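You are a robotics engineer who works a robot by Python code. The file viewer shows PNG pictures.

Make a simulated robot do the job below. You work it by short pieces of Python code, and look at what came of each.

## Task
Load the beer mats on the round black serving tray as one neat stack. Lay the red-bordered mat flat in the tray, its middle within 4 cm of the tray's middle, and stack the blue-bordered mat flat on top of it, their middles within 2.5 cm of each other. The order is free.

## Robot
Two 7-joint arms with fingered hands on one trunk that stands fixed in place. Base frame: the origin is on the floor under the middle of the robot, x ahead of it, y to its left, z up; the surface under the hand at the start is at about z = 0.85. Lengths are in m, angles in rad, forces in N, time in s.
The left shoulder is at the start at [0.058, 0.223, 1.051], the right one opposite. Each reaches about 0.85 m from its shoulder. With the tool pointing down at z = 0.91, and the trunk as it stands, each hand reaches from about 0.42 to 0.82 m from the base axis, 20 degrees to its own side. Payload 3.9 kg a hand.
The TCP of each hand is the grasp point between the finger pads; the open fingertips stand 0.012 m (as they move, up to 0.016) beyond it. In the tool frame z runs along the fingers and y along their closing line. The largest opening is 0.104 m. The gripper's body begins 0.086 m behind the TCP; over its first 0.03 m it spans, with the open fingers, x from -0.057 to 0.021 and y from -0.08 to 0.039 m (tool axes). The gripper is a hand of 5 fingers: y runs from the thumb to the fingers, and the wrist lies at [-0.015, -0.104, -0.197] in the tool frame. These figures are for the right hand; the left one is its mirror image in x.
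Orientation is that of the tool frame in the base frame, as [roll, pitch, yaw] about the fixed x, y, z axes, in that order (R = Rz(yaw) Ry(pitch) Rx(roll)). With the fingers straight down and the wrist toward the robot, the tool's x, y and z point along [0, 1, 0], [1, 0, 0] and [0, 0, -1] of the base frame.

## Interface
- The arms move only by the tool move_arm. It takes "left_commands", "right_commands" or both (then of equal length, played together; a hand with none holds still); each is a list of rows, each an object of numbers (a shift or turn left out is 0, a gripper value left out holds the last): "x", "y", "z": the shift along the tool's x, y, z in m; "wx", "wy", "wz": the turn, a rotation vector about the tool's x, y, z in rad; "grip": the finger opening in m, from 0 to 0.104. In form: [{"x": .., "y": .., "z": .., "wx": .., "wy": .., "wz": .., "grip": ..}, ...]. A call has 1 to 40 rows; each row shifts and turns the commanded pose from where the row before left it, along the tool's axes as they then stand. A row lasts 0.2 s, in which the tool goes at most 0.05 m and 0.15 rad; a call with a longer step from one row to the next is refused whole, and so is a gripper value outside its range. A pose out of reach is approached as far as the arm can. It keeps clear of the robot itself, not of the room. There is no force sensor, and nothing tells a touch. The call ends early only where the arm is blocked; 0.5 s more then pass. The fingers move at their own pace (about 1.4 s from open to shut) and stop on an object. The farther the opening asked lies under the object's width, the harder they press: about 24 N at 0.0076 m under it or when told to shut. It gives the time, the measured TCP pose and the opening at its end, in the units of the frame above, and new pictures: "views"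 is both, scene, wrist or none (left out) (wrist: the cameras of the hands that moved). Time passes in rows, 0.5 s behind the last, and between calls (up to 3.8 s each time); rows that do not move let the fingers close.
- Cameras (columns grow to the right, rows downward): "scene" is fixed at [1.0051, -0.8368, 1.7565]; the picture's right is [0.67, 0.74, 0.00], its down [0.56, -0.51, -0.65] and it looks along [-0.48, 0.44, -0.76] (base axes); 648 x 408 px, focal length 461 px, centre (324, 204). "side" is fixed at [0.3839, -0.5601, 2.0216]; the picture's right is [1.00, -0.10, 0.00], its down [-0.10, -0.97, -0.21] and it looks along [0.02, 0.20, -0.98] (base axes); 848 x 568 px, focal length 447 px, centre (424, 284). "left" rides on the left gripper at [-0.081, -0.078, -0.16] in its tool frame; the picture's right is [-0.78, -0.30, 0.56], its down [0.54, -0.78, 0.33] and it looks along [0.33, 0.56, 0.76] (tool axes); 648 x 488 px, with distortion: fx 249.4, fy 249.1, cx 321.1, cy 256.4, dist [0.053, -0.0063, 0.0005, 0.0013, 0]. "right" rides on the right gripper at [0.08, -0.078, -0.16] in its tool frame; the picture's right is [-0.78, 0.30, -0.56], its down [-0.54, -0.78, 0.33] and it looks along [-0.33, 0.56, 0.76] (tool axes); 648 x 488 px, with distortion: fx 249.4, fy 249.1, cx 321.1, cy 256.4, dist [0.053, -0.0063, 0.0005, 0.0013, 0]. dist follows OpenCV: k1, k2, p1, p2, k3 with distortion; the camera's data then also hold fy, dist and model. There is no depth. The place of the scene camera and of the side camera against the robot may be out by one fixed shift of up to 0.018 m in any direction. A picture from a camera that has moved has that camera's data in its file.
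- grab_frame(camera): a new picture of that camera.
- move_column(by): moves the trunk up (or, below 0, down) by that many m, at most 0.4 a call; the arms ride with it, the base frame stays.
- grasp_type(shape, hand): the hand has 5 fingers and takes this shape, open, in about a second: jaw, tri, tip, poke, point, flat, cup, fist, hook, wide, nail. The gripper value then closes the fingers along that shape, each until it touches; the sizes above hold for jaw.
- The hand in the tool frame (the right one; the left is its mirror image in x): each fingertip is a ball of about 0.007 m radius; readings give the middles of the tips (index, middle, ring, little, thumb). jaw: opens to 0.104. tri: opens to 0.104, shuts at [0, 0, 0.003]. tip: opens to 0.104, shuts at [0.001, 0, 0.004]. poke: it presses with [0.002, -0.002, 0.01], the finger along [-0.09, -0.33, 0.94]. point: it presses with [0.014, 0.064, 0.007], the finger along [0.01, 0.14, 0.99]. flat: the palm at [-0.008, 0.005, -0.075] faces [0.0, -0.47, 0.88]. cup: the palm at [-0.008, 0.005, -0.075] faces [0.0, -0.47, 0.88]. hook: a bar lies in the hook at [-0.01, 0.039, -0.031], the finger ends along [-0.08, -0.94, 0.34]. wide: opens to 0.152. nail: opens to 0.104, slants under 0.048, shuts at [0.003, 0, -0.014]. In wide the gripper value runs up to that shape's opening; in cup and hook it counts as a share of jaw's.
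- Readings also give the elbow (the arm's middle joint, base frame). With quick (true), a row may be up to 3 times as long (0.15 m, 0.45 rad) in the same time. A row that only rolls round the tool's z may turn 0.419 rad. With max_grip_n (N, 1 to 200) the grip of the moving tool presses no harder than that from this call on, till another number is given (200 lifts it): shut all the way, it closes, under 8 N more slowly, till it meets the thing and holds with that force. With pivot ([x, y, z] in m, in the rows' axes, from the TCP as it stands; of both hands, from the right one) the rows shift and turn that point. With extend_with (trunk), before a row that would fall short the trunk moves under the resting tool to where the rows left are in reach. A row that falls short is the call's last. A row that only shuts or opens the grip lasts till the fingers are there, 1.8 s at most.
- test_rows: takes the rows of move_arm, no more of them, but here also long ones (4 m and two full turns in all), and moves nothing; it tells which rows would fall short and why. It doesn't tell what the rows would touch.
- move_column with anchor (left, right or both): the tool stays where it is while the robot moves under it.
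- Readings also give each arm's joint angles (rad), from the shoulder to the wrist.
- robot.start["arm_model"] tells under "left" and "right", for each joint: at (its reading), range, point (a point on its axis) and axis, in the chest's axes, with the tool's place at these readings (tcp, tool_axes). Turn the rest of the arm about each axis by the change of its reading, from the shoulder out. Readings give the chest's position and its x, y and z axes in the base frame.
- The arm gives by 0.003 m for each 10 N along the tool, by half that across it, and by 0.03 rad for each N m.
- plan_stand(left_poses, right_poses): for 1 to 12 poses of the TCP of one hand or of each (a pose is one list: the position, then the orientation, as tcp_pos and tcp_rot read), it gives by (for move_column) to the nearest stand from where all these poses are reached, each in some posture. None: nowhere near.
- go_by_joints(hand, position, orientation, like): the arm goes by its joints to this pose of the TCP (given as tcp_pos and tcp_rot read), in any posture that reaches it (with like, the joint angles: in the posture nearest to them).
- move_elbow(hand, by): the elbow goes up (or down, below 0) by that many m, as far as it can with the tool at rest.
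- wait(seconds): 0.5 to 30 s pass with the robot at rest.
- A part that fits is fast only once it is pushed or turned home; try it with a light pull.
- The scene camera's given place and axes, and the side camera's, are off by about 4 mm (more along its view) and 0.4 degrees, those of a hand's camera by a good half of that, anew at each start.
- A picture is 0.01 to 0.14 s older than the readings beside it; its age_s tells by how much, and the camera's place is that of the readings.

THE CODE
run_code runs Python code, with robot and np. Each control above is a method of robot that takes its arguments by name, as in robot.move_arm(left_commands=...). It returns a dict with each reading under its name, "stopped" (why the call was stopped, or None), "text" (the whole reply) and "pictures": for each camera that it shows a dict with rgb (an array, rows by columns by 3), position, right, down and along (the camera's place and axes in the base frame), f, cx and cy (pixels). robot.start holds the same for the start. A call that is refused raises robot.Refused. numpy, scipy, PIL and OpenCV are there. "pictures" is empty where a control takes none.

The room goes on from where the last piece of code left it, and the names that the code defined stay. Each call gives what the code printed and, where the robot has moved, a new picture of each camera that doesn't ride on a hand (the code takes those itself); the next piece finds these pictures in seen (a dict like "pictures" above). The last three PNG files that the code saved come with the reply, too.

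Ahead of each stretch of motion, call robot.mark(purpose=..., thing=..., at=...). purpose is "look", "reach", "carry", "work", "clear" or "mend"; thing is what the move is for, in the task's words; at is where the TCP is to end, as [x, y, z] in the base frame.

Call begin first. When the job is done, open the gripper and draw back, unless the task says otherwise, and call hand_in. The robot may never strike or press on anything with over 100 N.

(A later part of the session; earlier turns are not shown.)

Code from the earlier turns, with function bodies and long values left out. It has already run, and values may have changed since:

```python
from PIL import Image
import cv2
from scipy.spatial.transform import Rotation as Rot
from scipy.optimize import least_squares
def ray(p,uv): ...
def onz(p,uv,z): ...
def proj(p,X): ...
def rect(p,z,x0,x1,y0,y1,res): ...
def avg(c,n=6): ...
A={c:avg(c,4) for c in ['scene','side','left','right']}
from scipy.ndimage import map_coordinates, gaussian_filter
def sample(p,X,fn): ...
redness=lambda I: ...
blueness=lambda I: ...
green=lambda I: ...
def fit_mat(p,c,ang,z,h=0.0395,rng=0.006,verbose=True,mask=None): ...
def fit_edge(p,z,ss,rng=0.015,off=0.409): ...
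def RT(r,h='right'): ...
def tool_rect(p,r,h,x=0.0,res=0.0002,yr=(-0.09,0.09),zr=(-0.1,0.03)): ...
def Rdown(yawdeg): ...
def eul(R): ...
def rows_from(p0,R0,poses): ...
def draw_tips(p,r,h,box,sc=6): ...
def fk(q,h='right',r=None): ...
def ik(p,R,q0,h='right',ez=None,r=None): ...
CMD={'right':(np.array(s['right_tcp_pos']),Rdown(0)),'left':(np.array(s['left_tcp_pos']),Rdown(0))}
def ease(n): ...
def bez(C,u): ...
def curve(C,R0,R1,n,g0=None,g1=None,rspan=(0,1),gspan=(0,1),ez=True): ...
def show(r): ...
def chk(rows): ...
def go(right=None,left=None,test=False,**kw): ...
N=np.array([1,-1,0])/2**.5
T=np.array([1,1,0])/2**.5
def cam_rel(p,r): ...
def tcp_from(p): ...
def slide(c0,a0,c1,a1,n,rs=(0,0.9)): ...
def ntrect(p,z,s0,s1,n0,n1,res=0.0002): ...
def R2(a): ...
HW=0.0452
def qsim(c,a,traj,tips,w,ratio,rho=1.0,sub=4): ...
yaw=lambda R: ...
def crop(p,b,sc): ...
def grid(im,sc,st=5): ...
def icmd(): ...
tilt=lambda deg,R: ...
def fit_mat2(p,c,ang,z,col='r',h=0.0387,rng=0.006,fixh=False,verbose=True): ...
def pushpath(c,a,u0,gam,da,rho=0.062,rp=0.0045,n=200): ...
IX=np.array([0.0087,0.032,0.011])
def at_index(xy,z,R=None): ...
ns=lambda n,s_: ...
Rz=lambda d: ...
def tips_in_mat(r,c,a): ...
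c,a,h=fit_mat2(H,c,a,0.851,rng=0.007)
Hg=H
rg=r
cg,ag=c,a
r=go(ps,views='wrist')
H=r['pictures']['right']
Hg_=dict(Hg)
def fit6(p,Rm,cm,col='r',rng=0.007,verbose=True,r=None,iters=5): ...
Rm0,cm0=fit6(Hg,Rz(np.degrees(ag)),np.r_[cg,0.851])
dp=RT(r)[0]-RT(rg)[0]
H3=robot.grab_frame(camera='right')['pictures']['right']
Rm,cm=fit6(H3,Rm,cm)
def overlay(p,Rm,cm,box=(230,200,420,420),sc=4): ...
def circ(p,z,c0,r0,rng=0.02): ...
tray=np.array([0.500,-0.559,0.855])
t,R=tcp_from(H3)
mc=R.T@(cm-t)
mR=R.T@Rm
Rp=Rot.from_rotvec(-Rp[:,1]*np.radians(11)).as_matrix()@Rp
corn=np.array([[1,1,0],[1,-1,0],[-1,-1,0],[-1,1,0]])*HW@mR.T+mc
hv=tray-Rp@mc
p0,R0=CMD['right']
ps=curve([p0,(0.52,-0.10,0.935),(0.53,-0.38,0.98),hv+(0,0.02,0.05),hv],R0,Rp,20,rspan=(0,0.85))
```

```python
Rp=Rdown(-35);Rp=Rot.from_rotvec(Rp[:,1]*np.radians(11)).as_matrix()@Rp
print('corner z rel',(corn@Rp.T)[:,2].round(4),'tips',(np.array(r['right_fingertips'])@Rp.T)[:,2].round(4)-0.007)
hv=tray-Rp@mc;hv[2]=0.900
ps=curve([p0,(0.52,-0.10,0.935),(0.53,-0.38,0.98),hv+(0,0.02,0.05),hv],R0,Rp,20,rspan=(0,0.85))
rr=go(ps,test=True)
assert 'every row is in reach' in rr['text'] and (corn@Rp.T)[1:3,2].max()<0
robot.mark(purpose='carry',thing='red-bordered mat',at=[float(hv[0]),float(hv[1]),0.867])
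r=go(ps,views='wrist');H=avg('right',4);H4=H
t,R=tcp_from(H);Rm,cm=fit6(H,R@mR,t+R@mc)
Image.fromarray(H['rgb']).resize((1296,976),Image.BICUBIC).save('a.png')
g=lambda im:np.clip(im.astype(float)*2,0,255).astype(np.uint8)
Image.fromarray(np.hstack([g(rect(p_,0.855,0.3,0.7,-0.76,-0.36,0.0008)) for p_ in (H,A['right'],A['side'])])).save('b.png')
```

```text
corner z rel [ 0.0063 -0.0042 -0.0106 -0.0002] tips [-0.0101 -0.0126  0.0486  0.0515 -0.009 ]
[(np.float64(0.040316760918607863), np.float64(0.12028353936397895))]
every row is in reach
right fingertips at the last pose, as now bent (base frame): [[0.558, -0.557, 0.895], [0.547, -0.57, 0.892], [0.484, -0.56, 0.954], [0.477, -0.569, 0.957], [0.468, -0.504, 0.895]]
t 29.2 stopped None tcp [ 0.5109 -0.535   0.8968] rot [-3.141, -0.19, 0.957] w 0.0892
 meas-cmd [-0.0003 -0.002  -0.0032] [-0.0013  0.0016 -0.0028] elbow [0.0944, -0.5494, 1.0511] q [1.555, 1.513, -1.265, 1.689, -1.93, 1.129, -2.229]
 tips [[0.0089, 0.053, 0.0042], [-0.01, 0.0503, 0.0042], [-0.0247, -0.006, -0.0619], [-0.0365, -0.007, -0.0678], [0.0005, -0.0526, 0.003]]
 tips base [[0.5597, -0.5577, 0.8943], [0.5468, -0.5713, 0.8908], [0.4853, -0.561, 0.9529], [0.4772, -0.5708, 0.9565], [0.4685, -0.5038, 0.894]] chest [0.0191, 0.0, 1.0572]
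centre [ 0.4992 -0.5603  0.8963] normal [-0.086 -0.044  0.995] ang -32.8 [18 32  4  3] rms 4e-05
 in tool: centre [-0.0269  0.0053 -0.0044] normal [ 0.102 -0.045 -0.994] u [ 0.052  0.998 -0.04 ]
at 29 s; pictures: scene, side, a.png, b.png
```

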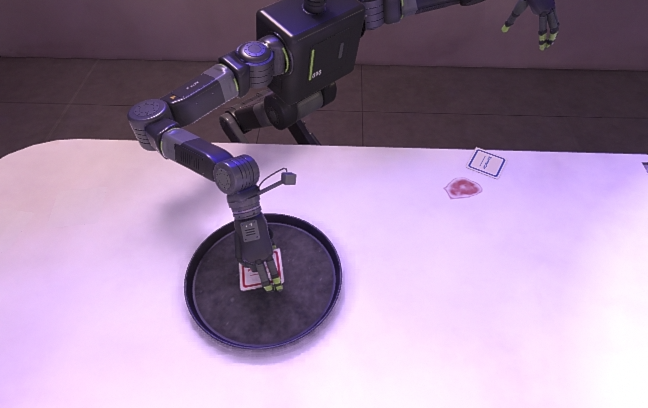

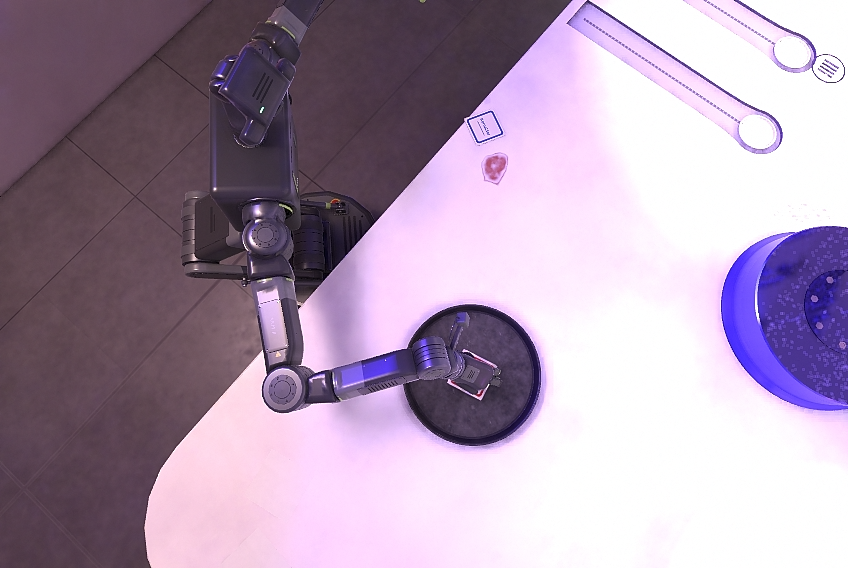

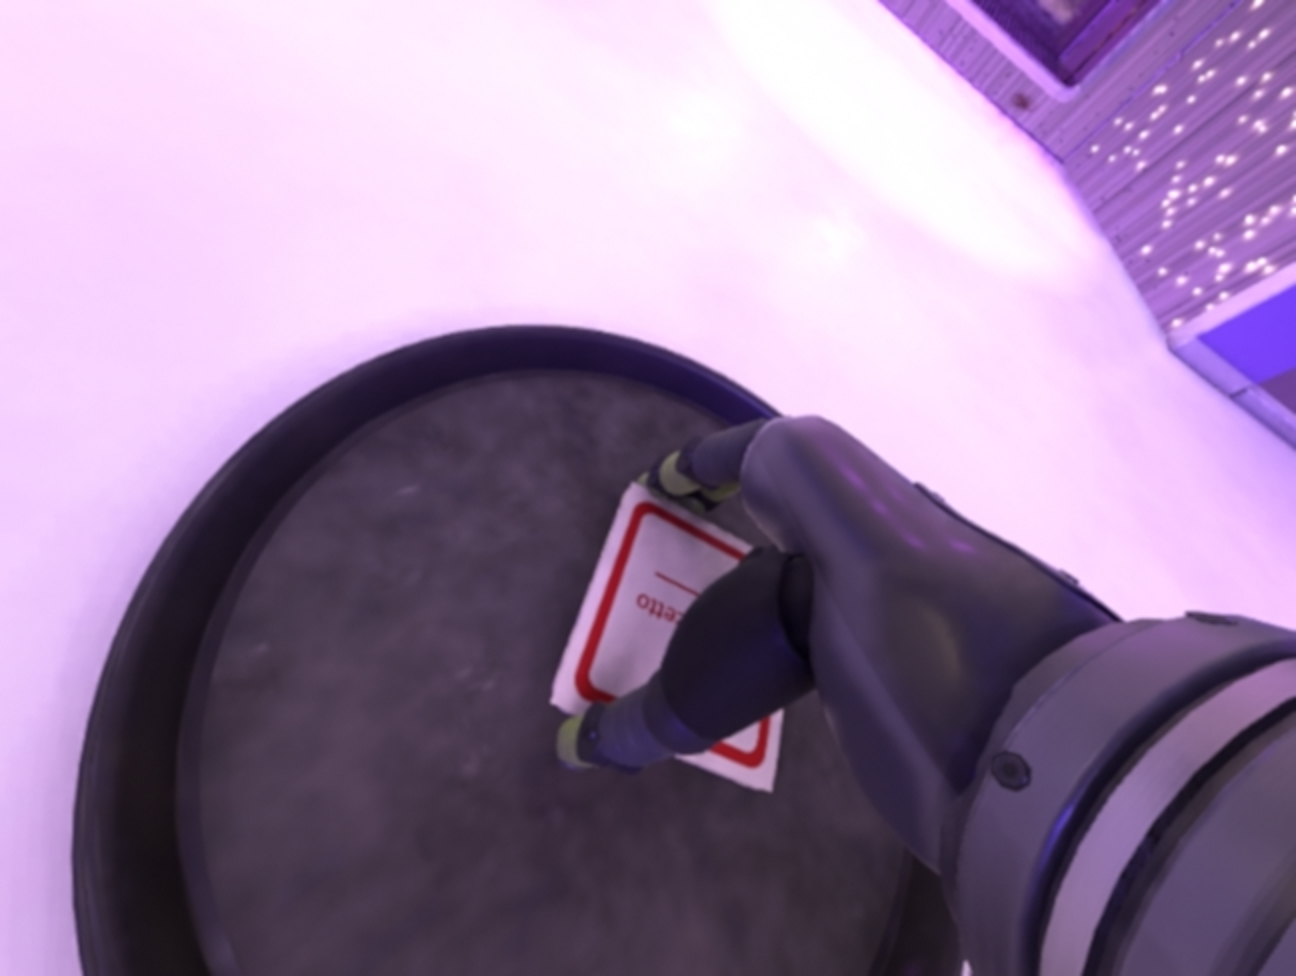

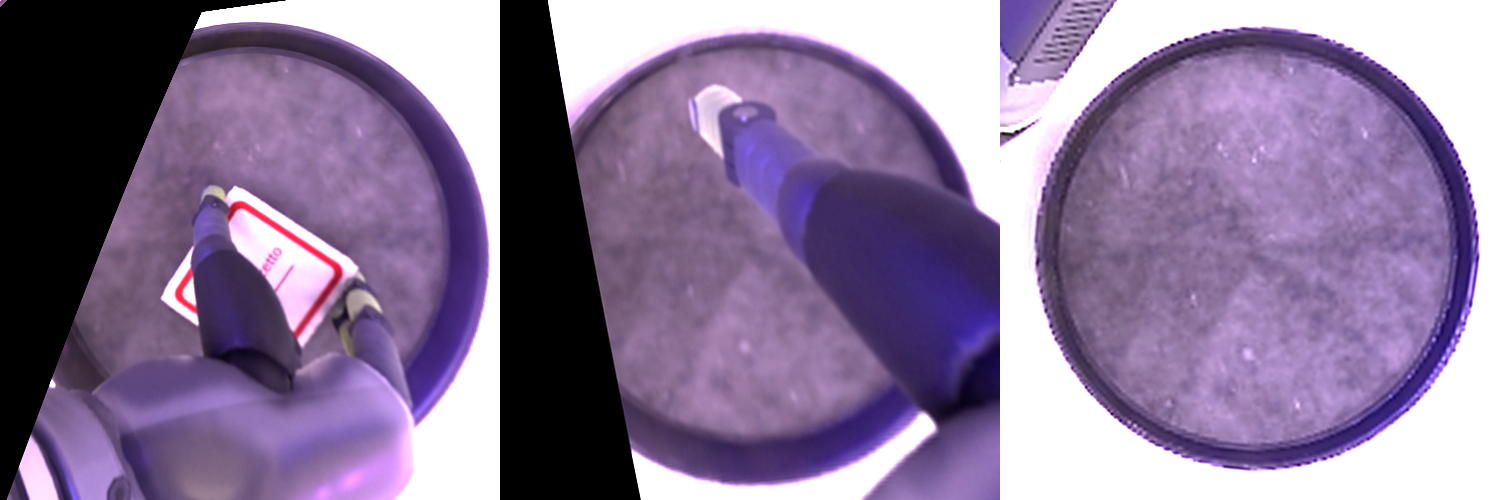

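```python
t,R=RT(r);mc=R.T@(cm-t);mR=R.T@Rm
corn=np.array([[1,1,0],[1,-1,0],[-1,-1,0],[-1,1,0]])*HW@mR.T+mc
p0,R0=CMD['right'];dR=Rot.from_rotvec(R0[:,1]*np.radians(4.5)).as_matrix();Rn=dR@R
tipz=(np.array(r['right_fingertips'])@Rn.T)[:,2]-0.007;cz=(corn@Rn.T)[:,2]-0.0015
print(tipz.round(4),cz.round(4))
tgt=np.array([0.5005,-0.559,0])-Rn@mc;tgt[2]=0.8558-min(tipz.min(),cz.min())
pe=p0+(tgt-t);print(tgt,pe)
ps=curve([p0,pe],R0,dR@R0,5,rspan=(0,0.7))
robot.mark(purpose='carry',thing='red-bordered mat',at=[float(v) for v in tgt])
r=go(ps,views='wrist');H=r['pictures']['right']
t,R=tcp_from(H);Rm,cm=fit6(H,R@mR,t+R@mc)
print((np.array([[1,1,0],[1,-1,0],[-1,-1,0],[-1,1,0]])*HW@Rm.T+cm)[:,2].round(4))
Image.fromarray(crop(H,(200,180,440,440),4)).save('a.png')
```

```text
[-0.0087 -0.0137  0.0461  0.0487 -0.0097] [ 0.0055 -0.0091 -0.0138  0.0008]
[ 0.51211694 -0.53384546  0.86958882] [ 0.51240261 -0.53181311  0.87278882]
t 31.1 stopped None tcp [ 0.5104 -0.5339  0.8719] rot [-3.139, -0.266, 0.956] w 0.0892
 meas-cmd [-0.002  -0.0021 -0.0009] [-0.0023  0.0046 -0.0032] elbow [0.0881, -0.5493, 1.0529] q [1.492, 1.55, -1.302, 1.693, -1.892, 0.974, -2.199]
 tips [[0.0089, 0.053, 0.0042], [-0.01, 0.0503, 0.0042], [-0.0247, -0.006, -0.0619], [-0.0365, -0.007, -0.0678], [0.0005, -0.0526, 0.003]]
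 tips base [[0.5593, -0.5565, 0.8701], [0.5466, -0.5699, 0.8651], [0.4825, -0.5633, 0.9251], [0.4742, -0.5733, 0.9277], [0.4681, -0.5025, 0.8693]] chest [0.019, 0.0, 1.0572]
centre [ 0.4994 -0.5576  0.8693] normal [-0.13  -0.105  0.986] ang -33.1 [19 32  4  3] rms 4e-05
 in tool: centre [-0.0269  0.0053 -0.0044] normal [ 0.104 -0.046 -0.993] u [ 0.053  0.998 -0.041]
[0.8789 0.8645 0.8598 0.8741]
at 31 s; pictures: scene, side, a.png
```

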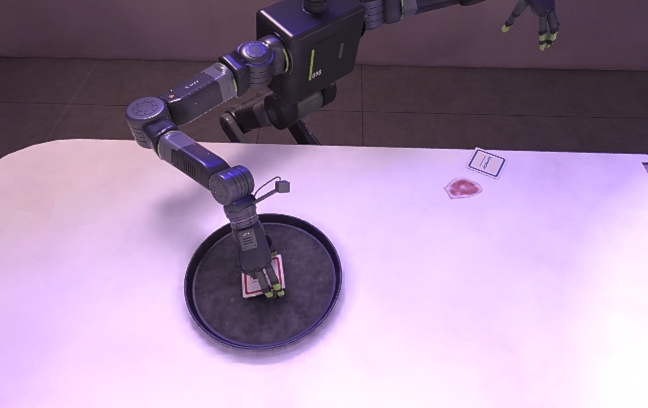

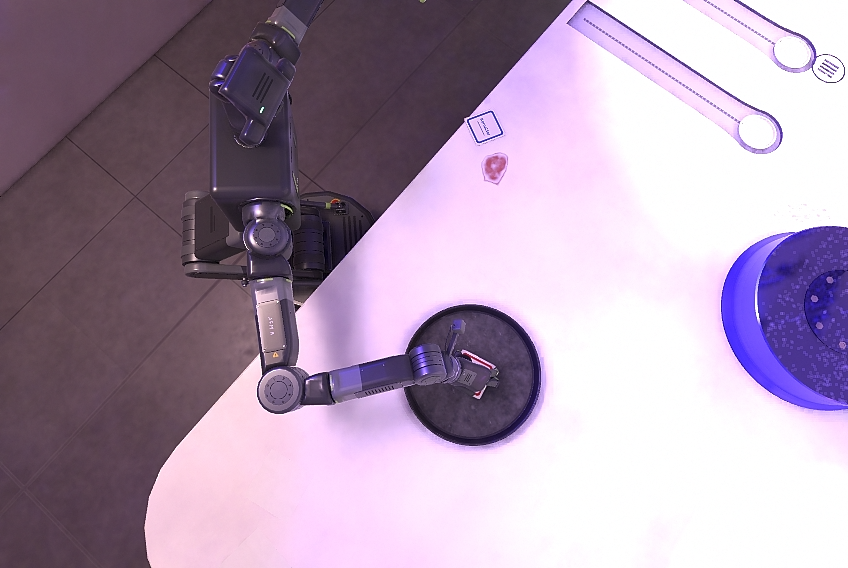

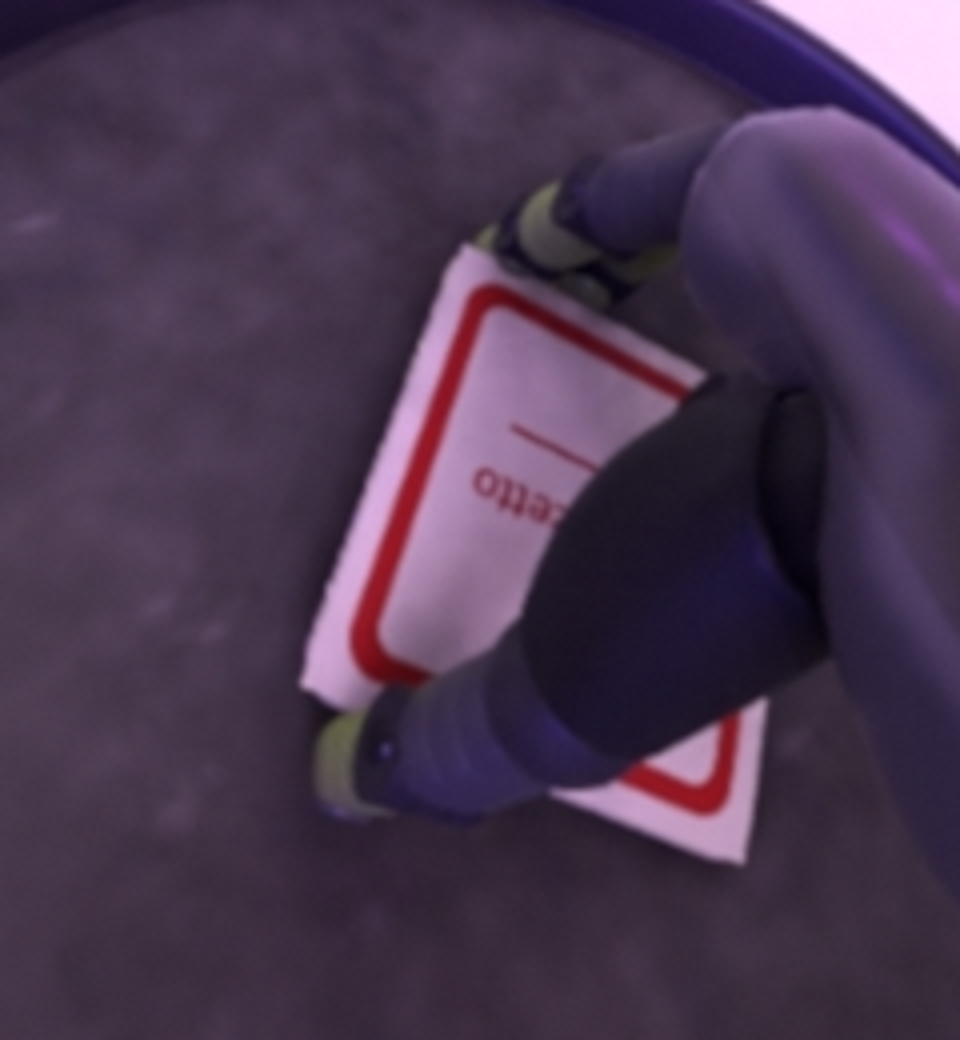

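```python
H5=avg('right',6)
def hp(im):
    im=im.astype(np.float32).mean(-1);return gaussian_filter(im,1.5)-gaussian_filter(im,14)
def match(pa,pb,z,b,res=0.0005,m=0.012):
    a=hp(rect(pa,z,b[0]-m,b[1]+m,b[2]-m,b[3]+m,res));t=hp(rect(pb,z,b[0]-m,b[1]+m,b[2]-m,b[3]+m,res));k=int(m/res);t=t[k:-k,k:-k]
    M=cv2.matchTemplate(a,t,cv2.TM_CCOEFF_NORMED);_,mx,_,l=cv2.minMaxLoc(M);return (np.array(l)-k)*res*[1,-1],round(mx,2)
for z in (0.851,0.855,0.859):
    print(z,[match(A['side'],H5,z,b) for b in [(0.46,0.52,-0.485,-0.44),(0.56,0.605,-0.51,-0.46),(0.595,0.63,-0.55,-0.5)]])
    print('  ',[match(H4,H5,z,b) for b in [(0.46,0.52,-0.485,-0.44),(0.56,0.605,-0.51,-0.46),(0.595,0.63,-0.55,-0.5)]])
print(H5['position'],H4['position'],icmd())
```

```text
0.851 [(array([ 0.003 , -0.0015]), 0.96), (array([ 0.0025, -0.0015]), 0.97), (array([ 0.002 , -0.0015]), 0.97)]
   [(array([-0.0005, -0.001 ]), 0.98), (array([-0.0005, -0.001 ]), 0.99), (array([-0.001, -0.001]), 0.99)]
0.855 [(array([ 0.003, -0.002]), 0.95), (array([ 0.004, -0.002]), 0.96), (array([ 0.0045, -0.003 ]), 0.96)]
   [(array([ 0.   , -0.001]), 0.99), (array([-0.0005, -0.001 ]), 0.99), (array([-0.0005, -0.0005]), 0.98)]
0.859 [(array([ 0.003 , -0.0025]), 0.93), (array([ 0.006, -0.003]), 0.96), (array([ 0.007, -0.005]), 0.93)]
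   [(array([ 0.   , -0.001]), 0.99), (array([ 0.    , -0.0005]), 0.99), (array([ 0.   , -0.001]), 0.98)]
[ 0.4686 -0.4595  1.0458] [ 0.476  -0.4511  1.0674] [[0.56, -0.555, 0.869], [0.548, -0.568, 0.864], [0.484, -0.563, 0.924], [0.475, -0.572, 0.927], [0.47, -0.501, 0.868]]
at 31 s; pictures: scene, side
```

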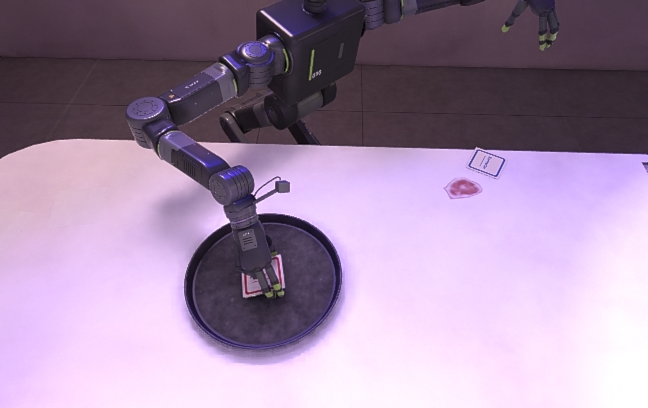

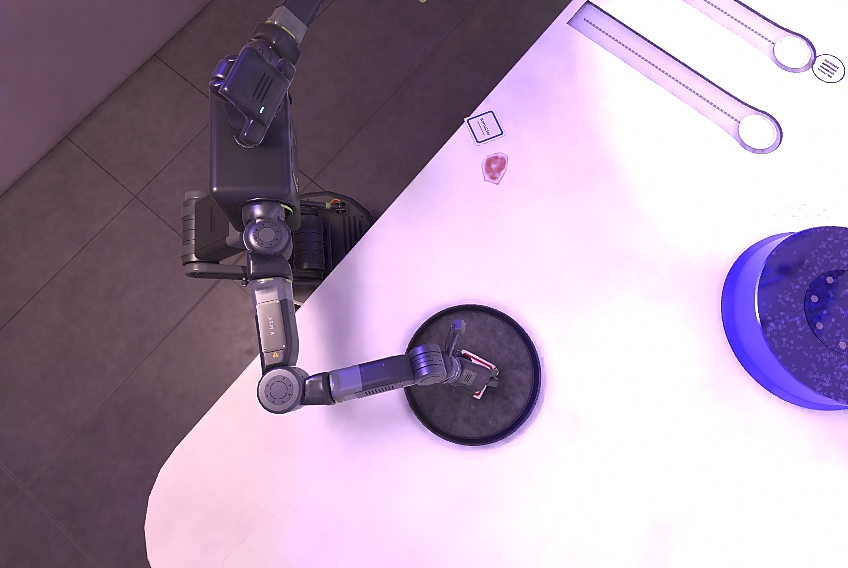

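```python
p0,R0=CMD['right'];pe=p0+(0.0005,-0.0005,-0.003)
robot.mark(purpose='carry',thing='red-bordered mat',at=[0.511,-0.534,0.869])
r=go([(pe,R0,None),(pe,R0,None),(pe,R0,0.104)],views='wrist');H=r['pictures']['right']
Rm,cm=fit6(H,Rz(-33),np.array([0.5,-0.557,0.856]),rng=0.009)
Image.fromarray(overlay(H,Rm,cm,(200,180,440,440),4)).save('a.png')
```

```text
t 33.0 stopped None tcp [ 0.5105 -0.5336  0.8681] rot [-3.141, -0.265, 0.956] w 0.103
 meas-cmd [-0.0024 -0.0013 -0.0017] [-0.0042  0.0036 -0.0038] elbow [0.0881, -0.5493, 1.0529] q [1.487, 1.548, -1.306, 1.691, -1.897, 0.965, -2.197]
 tips [[0.0087, 0.0556, 0.0036], [-0.0087, 0.062, 0.0032], [-0.0243, -0.0046, -0.0578], [-0.0373, -0.0061, -0.0628], [0.0008, -0.0599, 0.0014]]
 tips base [[0.5613, -0.558, 0.8669], [0.5568, -0.5755, 0.8627], [0.4845, -0.5625, 0.9175], [0.4753, -0.5729, 0.9189], [0.4622, -0.4981, 0.867]] chest [0.019, 0.0001, 1.0572]
centre [ 0.4977 -0.5545  0.855 ] normal [-0.001 -0.009  1.   ] ang -31.6 [21 32  7  5] rms 4e-05
 in tool: centre [-0.0278  0.0018  0.006 ] normal [ 0.255  0.002 -0.967] u [0.061 0.998 0.018]
at 33 s; pictures: scene, side, a.png
```

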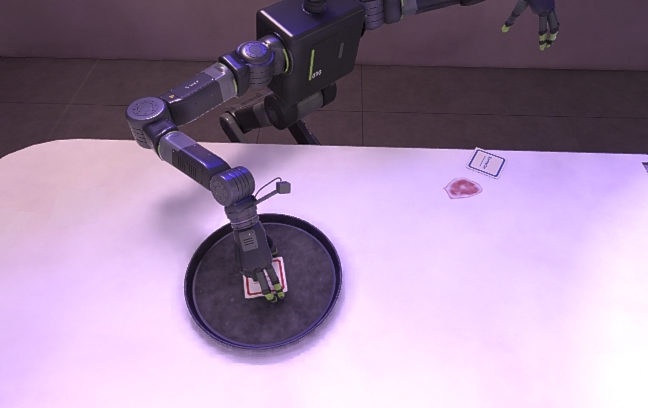

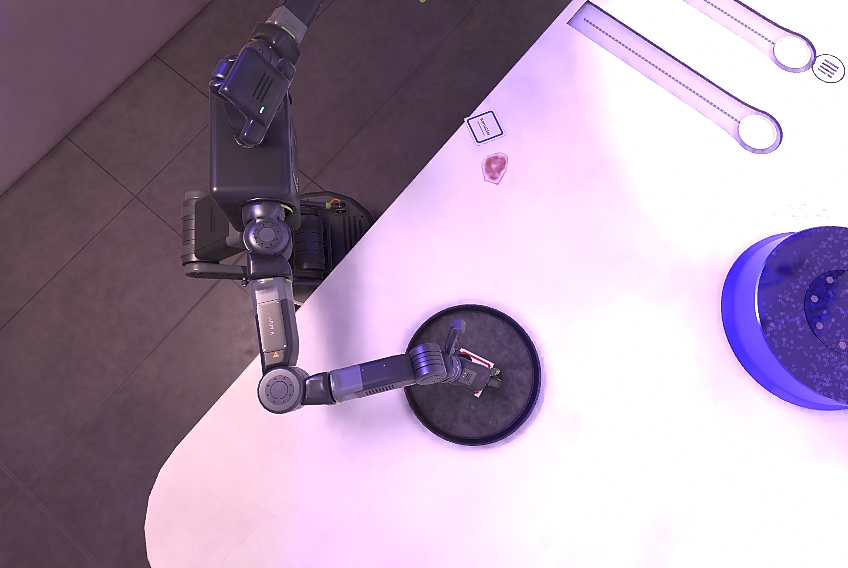

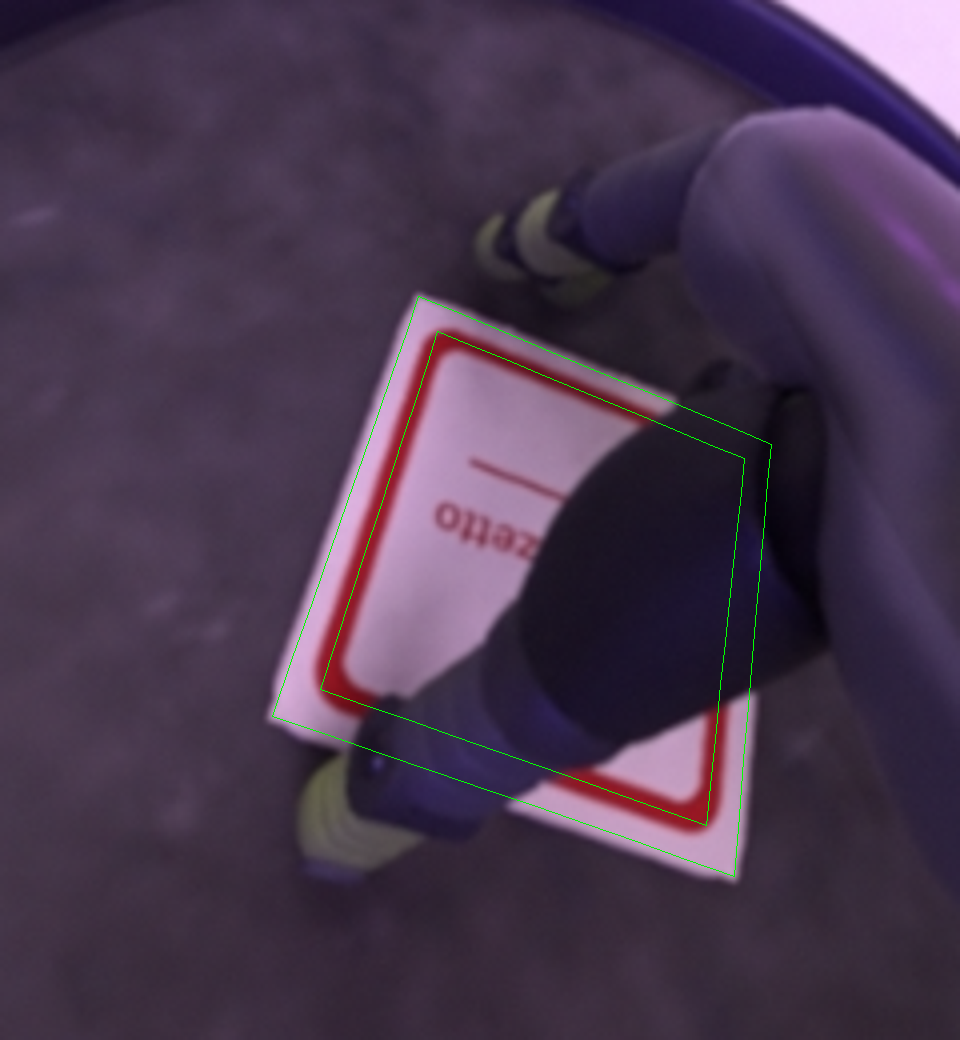

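```python
redF=(Rm.copy(),cm.copy())
blue=np.array([0.6237,0.1298]);ab=np.radians(16.7)
def Rfence(yawdeg,ti=-0.7):
    R=Rdown(yawdeg);return Rot.from_rotvec(R[:,1]*np.radians(-1.5)).as_matrix()@tilt(ti,R)
Rb=Rfence(19,-2.5)
st=blue+R2(ab)@[0.035,-HW-0.0045-0.007]
hv=at_index(st,0.876,Rb)
p0,R0=CMD['right']
ps=[(p0+(0,0,0.008),R0,None)]+curve([p0+(0,0,0.008),p0+(0,0,0.12),(0.56,-0.33,0.97),hv+(-0.02,-0.12,0.07),hv+(0,0,0.04),hv],R0,Rb,21,0.104,0.050,rspan=(0.05,0.95),gspan=(0.2,0.6))
print(np.array([q[0] for q in ps]).round(3));rr=go(ps,test=True)
assert 'every row is in reach' in rr['text']
robot.mark(purpose='clear',thing='red-bordered mat',at=[float(v) for v in ps[0][0]])
robot.mark(purpose='reach',thing='blue-bordered mat',at=[float(v) for v in hv])
r=go(ps,views='wrist');H=r['pictures']['right']
c,a,h=fit_mat2(H,blue,ab,0.851,col='b');tips_in_mat(r,c,a)
fit_edge(H,0.85,np.r_[np.linspace(0.44,0.49,10),np.linspace(0.55,0.64,15)])
Image.fromarray(ntrect(H,0.851,0.43,0.65,0.26,0.46)).save('a.png');print(icmd())
```

```text
[[ 0.513 -0.532  0.878]
 [ 0.513 -0.531  0.891]
 [ 0.515 -0.524  0.908]
 [ 0.518 -0.509  0.925]
 [ 0.524 -0.486  0.938]
 [ 0.531 -0.457  0.948]
 [ 0.538 -0.423  0.954]
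 [ 0.547 -0.386  0.957]
 [ 0.556 -0.347  0.958]
 [ 0.566 -0.305  0.958]
 [ 0.575 -0.263  0.956]
 [ 0.585 -0.221  0.953]
 [ 0.595 -0.179  0.949]
 [ 0.604 -0.138  0.944]
 [ 0.612 -0.098  0.938]
 [ 0.62  -0.062  0.932]
 [ 0.627 -0.028  0.925]
 [ 0.634  0.002  0.917]
 [ 0.639  0.028  0.909]
 [ 0.643  0.048  0.9  ]
 [ 0.646  0.062  0.888]
 [ 0.646  0.067  0.876]]
[(np.float64(0.04374570810099934), np.float64(0.07181593423012053))]
every row is in reach
right fingertips at the last pose, as now bent (base frame): [[0.697, 0.092, 0.867], [0.707, 0.078, 0.868], [0.652, 0.043, 0.932], [0.655, 0.031, 0.938], [0.59, 0.048, 0.875]]
t 38.6 stopped None tcp [0.6484 0.0655 0.8737] rot [-3.097, 0.027, 1.896] w 0.0502
 meas-cmd [ 0.0019 -0.0019 -0.0023] [-0.0011  0.0006 -0.0064] elbow [0.3858, -0.2237, 1.0534] q [1.735, 0.065, -1.468, 1.098, -2.044, 1.22, -2.389]
 tips [[0.0093, 0.032, 0.0042], [-0.0089, 0.032, 0.0041], [-0.0243, -0.0068, -0.0544], [-0.0357, -0.0073, -0.0623], [0.0002, -0.0333, 0.0032]]
 tips base [[0.6756, 0.0843, 0.8678], [0.6814, 0.0671, 0.8684], [0.6516, 0.0425, 0.929], [0.655, 0.0318, 0.9372], [0.6167, 0.055, 0.872]] chest [0.021, 0.0021, 1.0576]
c [0.623 0.131] n,s 0.3479 0.5332 ang 16.7 h 0.0388 [25 25 25 25] rms 2e-05
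index u,v [ 0.037  -0.0598] n 0.4181 z 0.8678
middle u,v [ 0.0376 -0.0779] n 0.4344 z 0.8684
thumb u,v [-0.0279 -0.071 ] n 0.3972 z 0.872
edge n-offset at s=0.4 0.2918 slope deg 0.06 25 0.00012
[[0.674, 0.085, 0.868], [0.68, 0.068, 0.868], [0.65, 0.042, 0.93], [0.653, 0.032, 0.937], [0.616, 0.055, 0.872]]
at 39 s; pictures: scene, side, a.png
```

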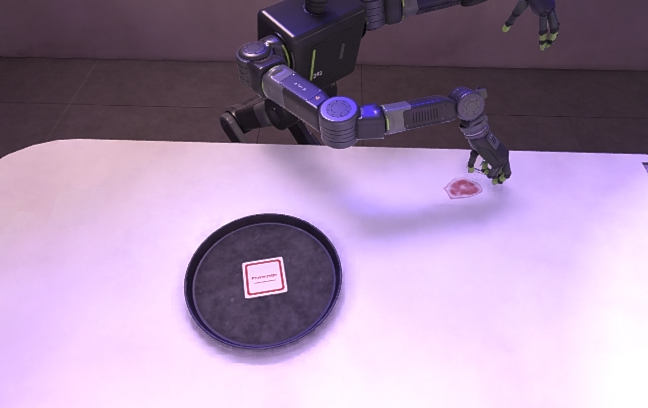

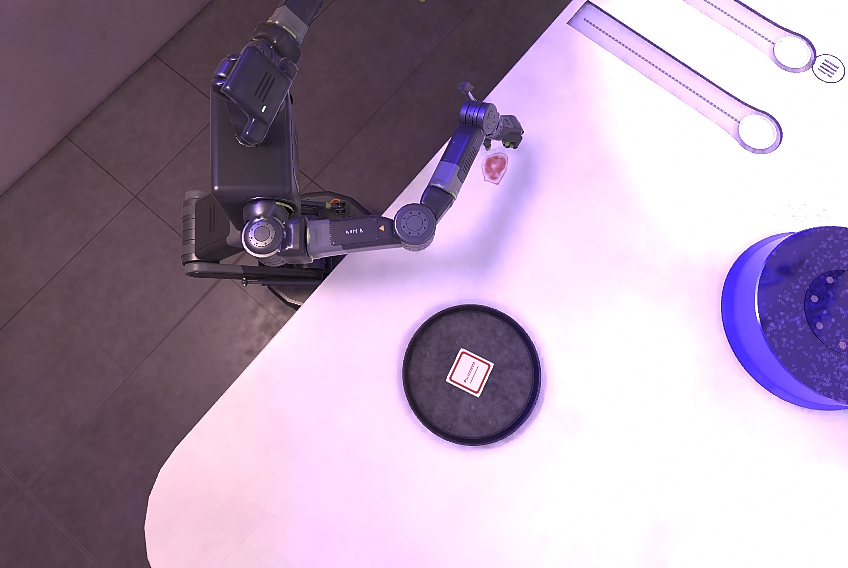

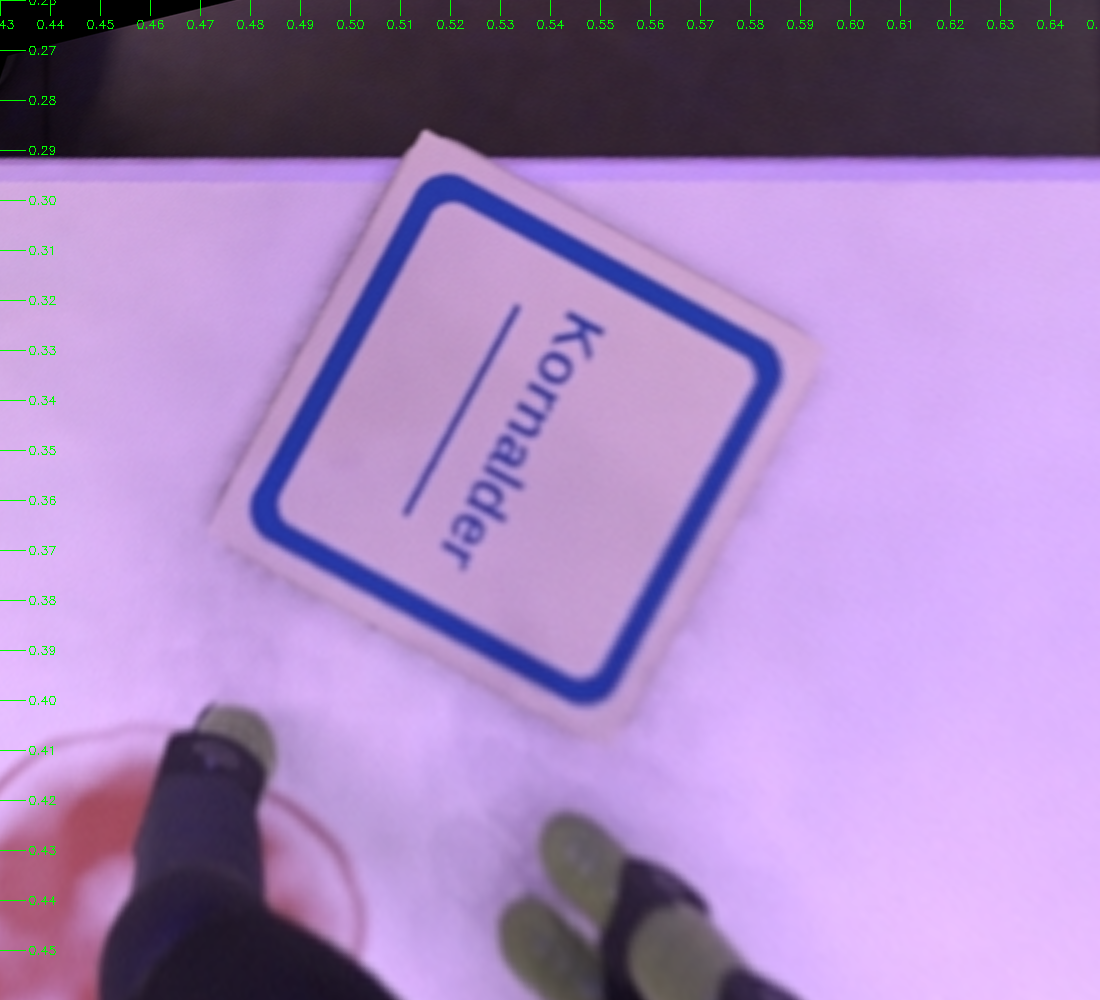

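```python
offxy=(RT(r)[0]-CMD['right'][0])[:2]
zi0=(CMD['right'][0]+CMD['right'][1]@IX)[2];ZI=zi0-0.0133
def idx_pose(xy,zi,R):return (np.r_[xy[:2]-offxy,zi]-R@IX,R,None)
o=pushpath(c,a,0.036,np.radians(3),np.radians(19.5),rho=0.061)
print([(round(q[0]@N[:2],4),round(q[0]@T[:2],4),round(np.degrees(q[1]),1)) for q in o[::100]])
nv=R2(a)@[0,1]
ps=[idx_pose(o[0][2]-0.009*nv,zi0-0.006,Rb),idx_pose(o[0][2]-0.007*nv,zi0-0.012,Rb),idx_pose(o[0][2]-0.003*nv,ZI,Rb)]
for k in (20,55,95,135,170,192,200):
    q=o[k];ps.append(idx_pose(q[2]+0.001*(R2(q[1])@[0,1]),ZI,Rfence(np.degrees(q[1])+2.3,-2.5+1.2*k/200)))
robot.mark(purpose='work',thing='blue-bordered mat',at=[float(v) for v in ps[-1][0]])
r=go(ps,views='wrist');H=r['pictures']['right']
Image.fromarray(ntrect(H,0.851,0.44,0.66,0.24,0.42)).save('a.png')
try: c,a,h=fit_mat2(H,o[-1][0],o[-1][1],0.851,col='b',rng=0.008);tips_in_mat(r,c,a)
except Exception as e: print(e)
```

```text
[(np.float64(0.3479), np.float64(0.5332), np.float64(16.7)), (np.float64(0.3332), np.float64(0.5405), np.float64(26.4)), (np.float64(0.3174), np.float64(0.5453), np.float64(36.2))]
t 41.0 stopped None tcp [0.6467 0.1166 0.8634] rot [-3.127, 0.026, 2.233] w 0.05
 meas-cmd [ 0.0005 -0.0021  0.0014] [ 0.0051 -0.0062 -0.0088] elbow [0.382, -0.1934, 1.0453] q [1.712, -0.033, -1.471, 0.937, -1.88, 1.044, -2.793]
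 tips [[0.0087, 0.0312, 0.0037], [-0.0089, 0.032, 0.0041], [-0.0243, -0.0068, -0.0544], [-0.0357, -0.0073, -0.0623], [0.0002, -0.0333, 0.0032]]
 tips base [[0.666, 0.1425, 0.859], [0.6774, 0.1291, 0.8591], [0.656, 0.0949, 0.9185], [0.6626, 0.0858, 0.9267], [0.6203, 0.0962, 0.8607]] chest [0.0203, 0.0023, 1.0562]
c [0.6061 0.1568] n,s 0.3177 0.5394 ang 37.0 h 0.0387 [25 25 25 25] rms 7e-05
index u,v [ 0.0392 -0.0475] n 0.3701 z 0.859
middle u,v [ 0.0403 -0.0651] n 0.3877 z 0.8591
thumb u,v [-0.0251 -0.0569] n 0.3706 z 0.8607
at 41 s; pictures: scene, side, a.png
```

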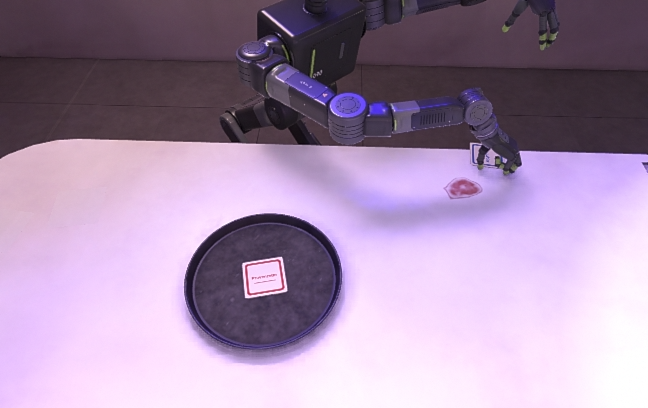

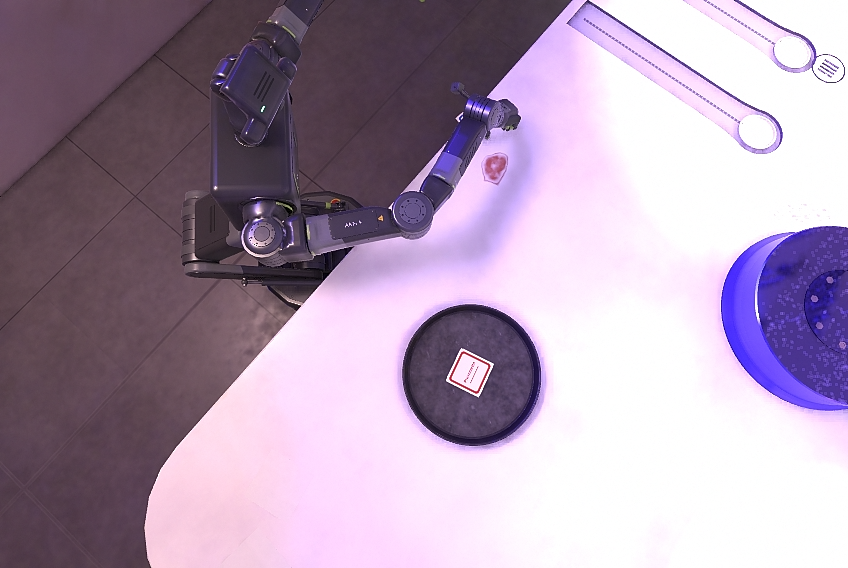

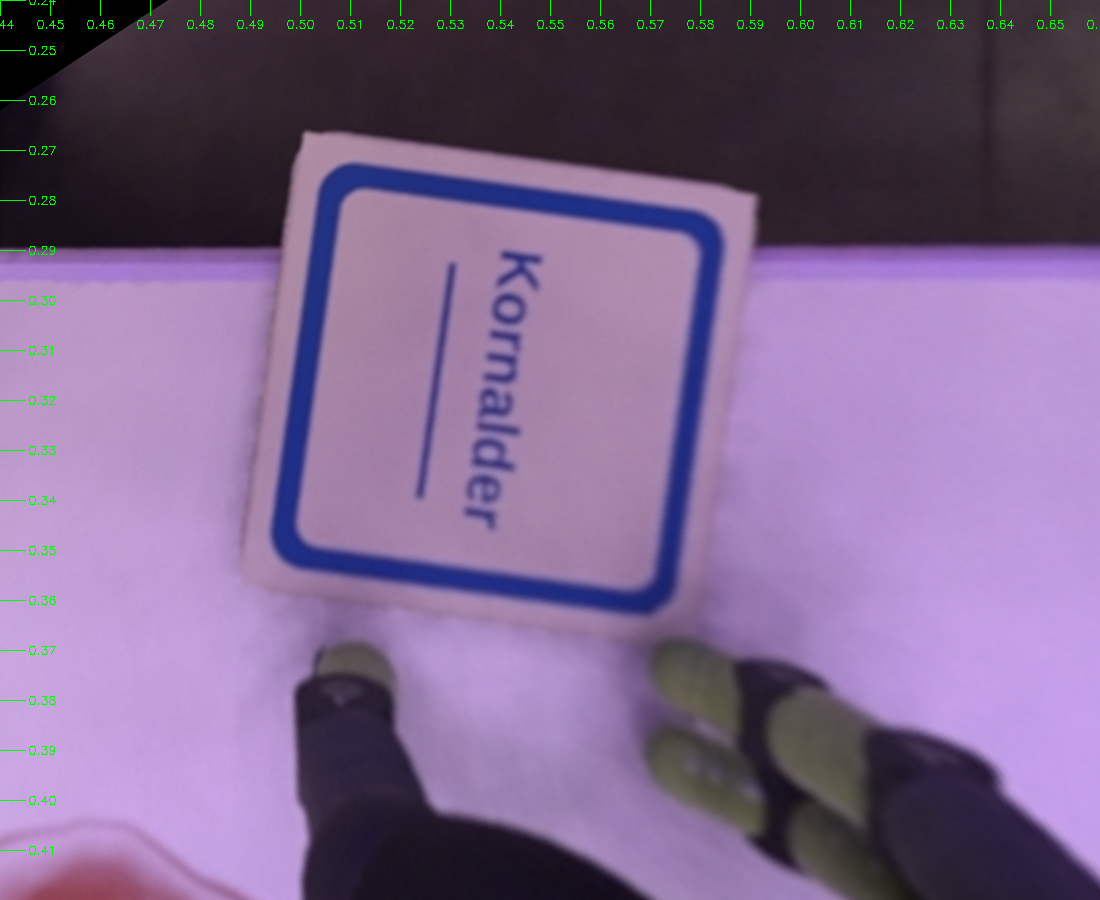

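```python
ix0=(CMD['right'][0]+CMD['right'][1]@IX)[:2]+offxy
ps=[]
for dn,ds,yw,ti,dz in [(-0.003,0.0012,39.5,-1.2,0),(-0.009,0.0033,41,-1.0,0),(-0.015,0.005,42.7,-0.8,0),(-0.019,0.0057,43.7,-0.7,0),(-0.020,0.0058,44,-0.7,0),(-0.020,0.0058,44,-0.7,0),(-0.0155,0.0056,44,-0.7,0.003)]:
    ps.append(idx_pose(ix0+ns(dn,ds),ZI+dz,Rfence(yw,ti)))
ce=np.r_[ns(0.3045,0.538),0];Rg=tilt(0.6,Rdown(48.3))
hv=ce+0.031*Rg[:,0];hv[2]=0.8715;hv[:2]-=(0.0,-0.001)
p0,R0=ps[-1][:2]
ps+=curve([p0,p0+(0,0,0.02),hv+(0,0,0.012),hv],R0,Rg,7,0.05,0.104,gspan=(0.1,0.7))
rr=go(ps,test=True);assert 'every row is in reach' in rr['text']
robot.mark(purpose='work',thing='blue-bordered mat',at=[float(v) for v in ps[4][0]])
r=go(ps,views='wrist');H=r['pictures']['right']
Image.fromarray(ntrect(H,0.851,0.43,0.65,0.22,0.38)).save('a.png')
Image.fromarray(draw_tips(H,r,'right',(200,180,420,420),5)).save('b.png')
c,a,h=fit_mat2(H,ce,np.radians(48),0.851,col='b',rng=0.008);tips_in_mat(r,c,a)
```

```text
[(np.float64(0.018752954424924296), np.float64(0.029965821125192603))]
every row is in reach
right fingertips at the last pose, as now bent (base frame): [[0.588, 0.214, 0.866], [0.602, 0.203, 0.866], [0.587, 0.163, 0.924], [0.595, 0.155, 0.931], [0.552, 0.161, 0.866]]
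t 44.3 stopped None tcp [0.5729 0.1842 0.8693] rot [3.132, 0.001, 2.41] w 0.0977
 meas-cmd [ 0.0003 -0.0025 -0.0022] [-0.0013 -0.0002 -0.0038] elbow [0.387, -0.1855, 1.0597] q [1.765, -0.063, -1.55, 1.147, -1.824, 0.993, -2.693]
 tips [[0.0089, 0.0533, 0.0038], [-0.008, 0.0588, 0.0037], [-0.0243, -0.0068, -0.0544], [-0.0357, -0.0073, -0.0623], [-0.0008, -0.0602, 0.0016]]
 tips base [[0.6019, 0.2298, 0.866], [0.6182, 0.2226, 0.8662], [0.5861, 0.1626, 0.9237], [0.5941, 0.1545, 0.9316], [0.5333, 0.1389, 0.8671]] chest [0.0214, 0.0023, 1.0564]
c [0.5944 0.1667] n,s 0.3025 0.5382 ang 47.4 h 0.0385 [15 25  2  0] rms 5e-05
index u,v [0.0515 0.0373] n 0.2631 z 0.866
middle u,v [0.0572 0.0204] n 0.2797 z 0.8662
thumb u,v [-0.0618  0.0262] n 0.2789 z 0.8671
at 44 s; pictures: scene, side, a.png, b.png
```

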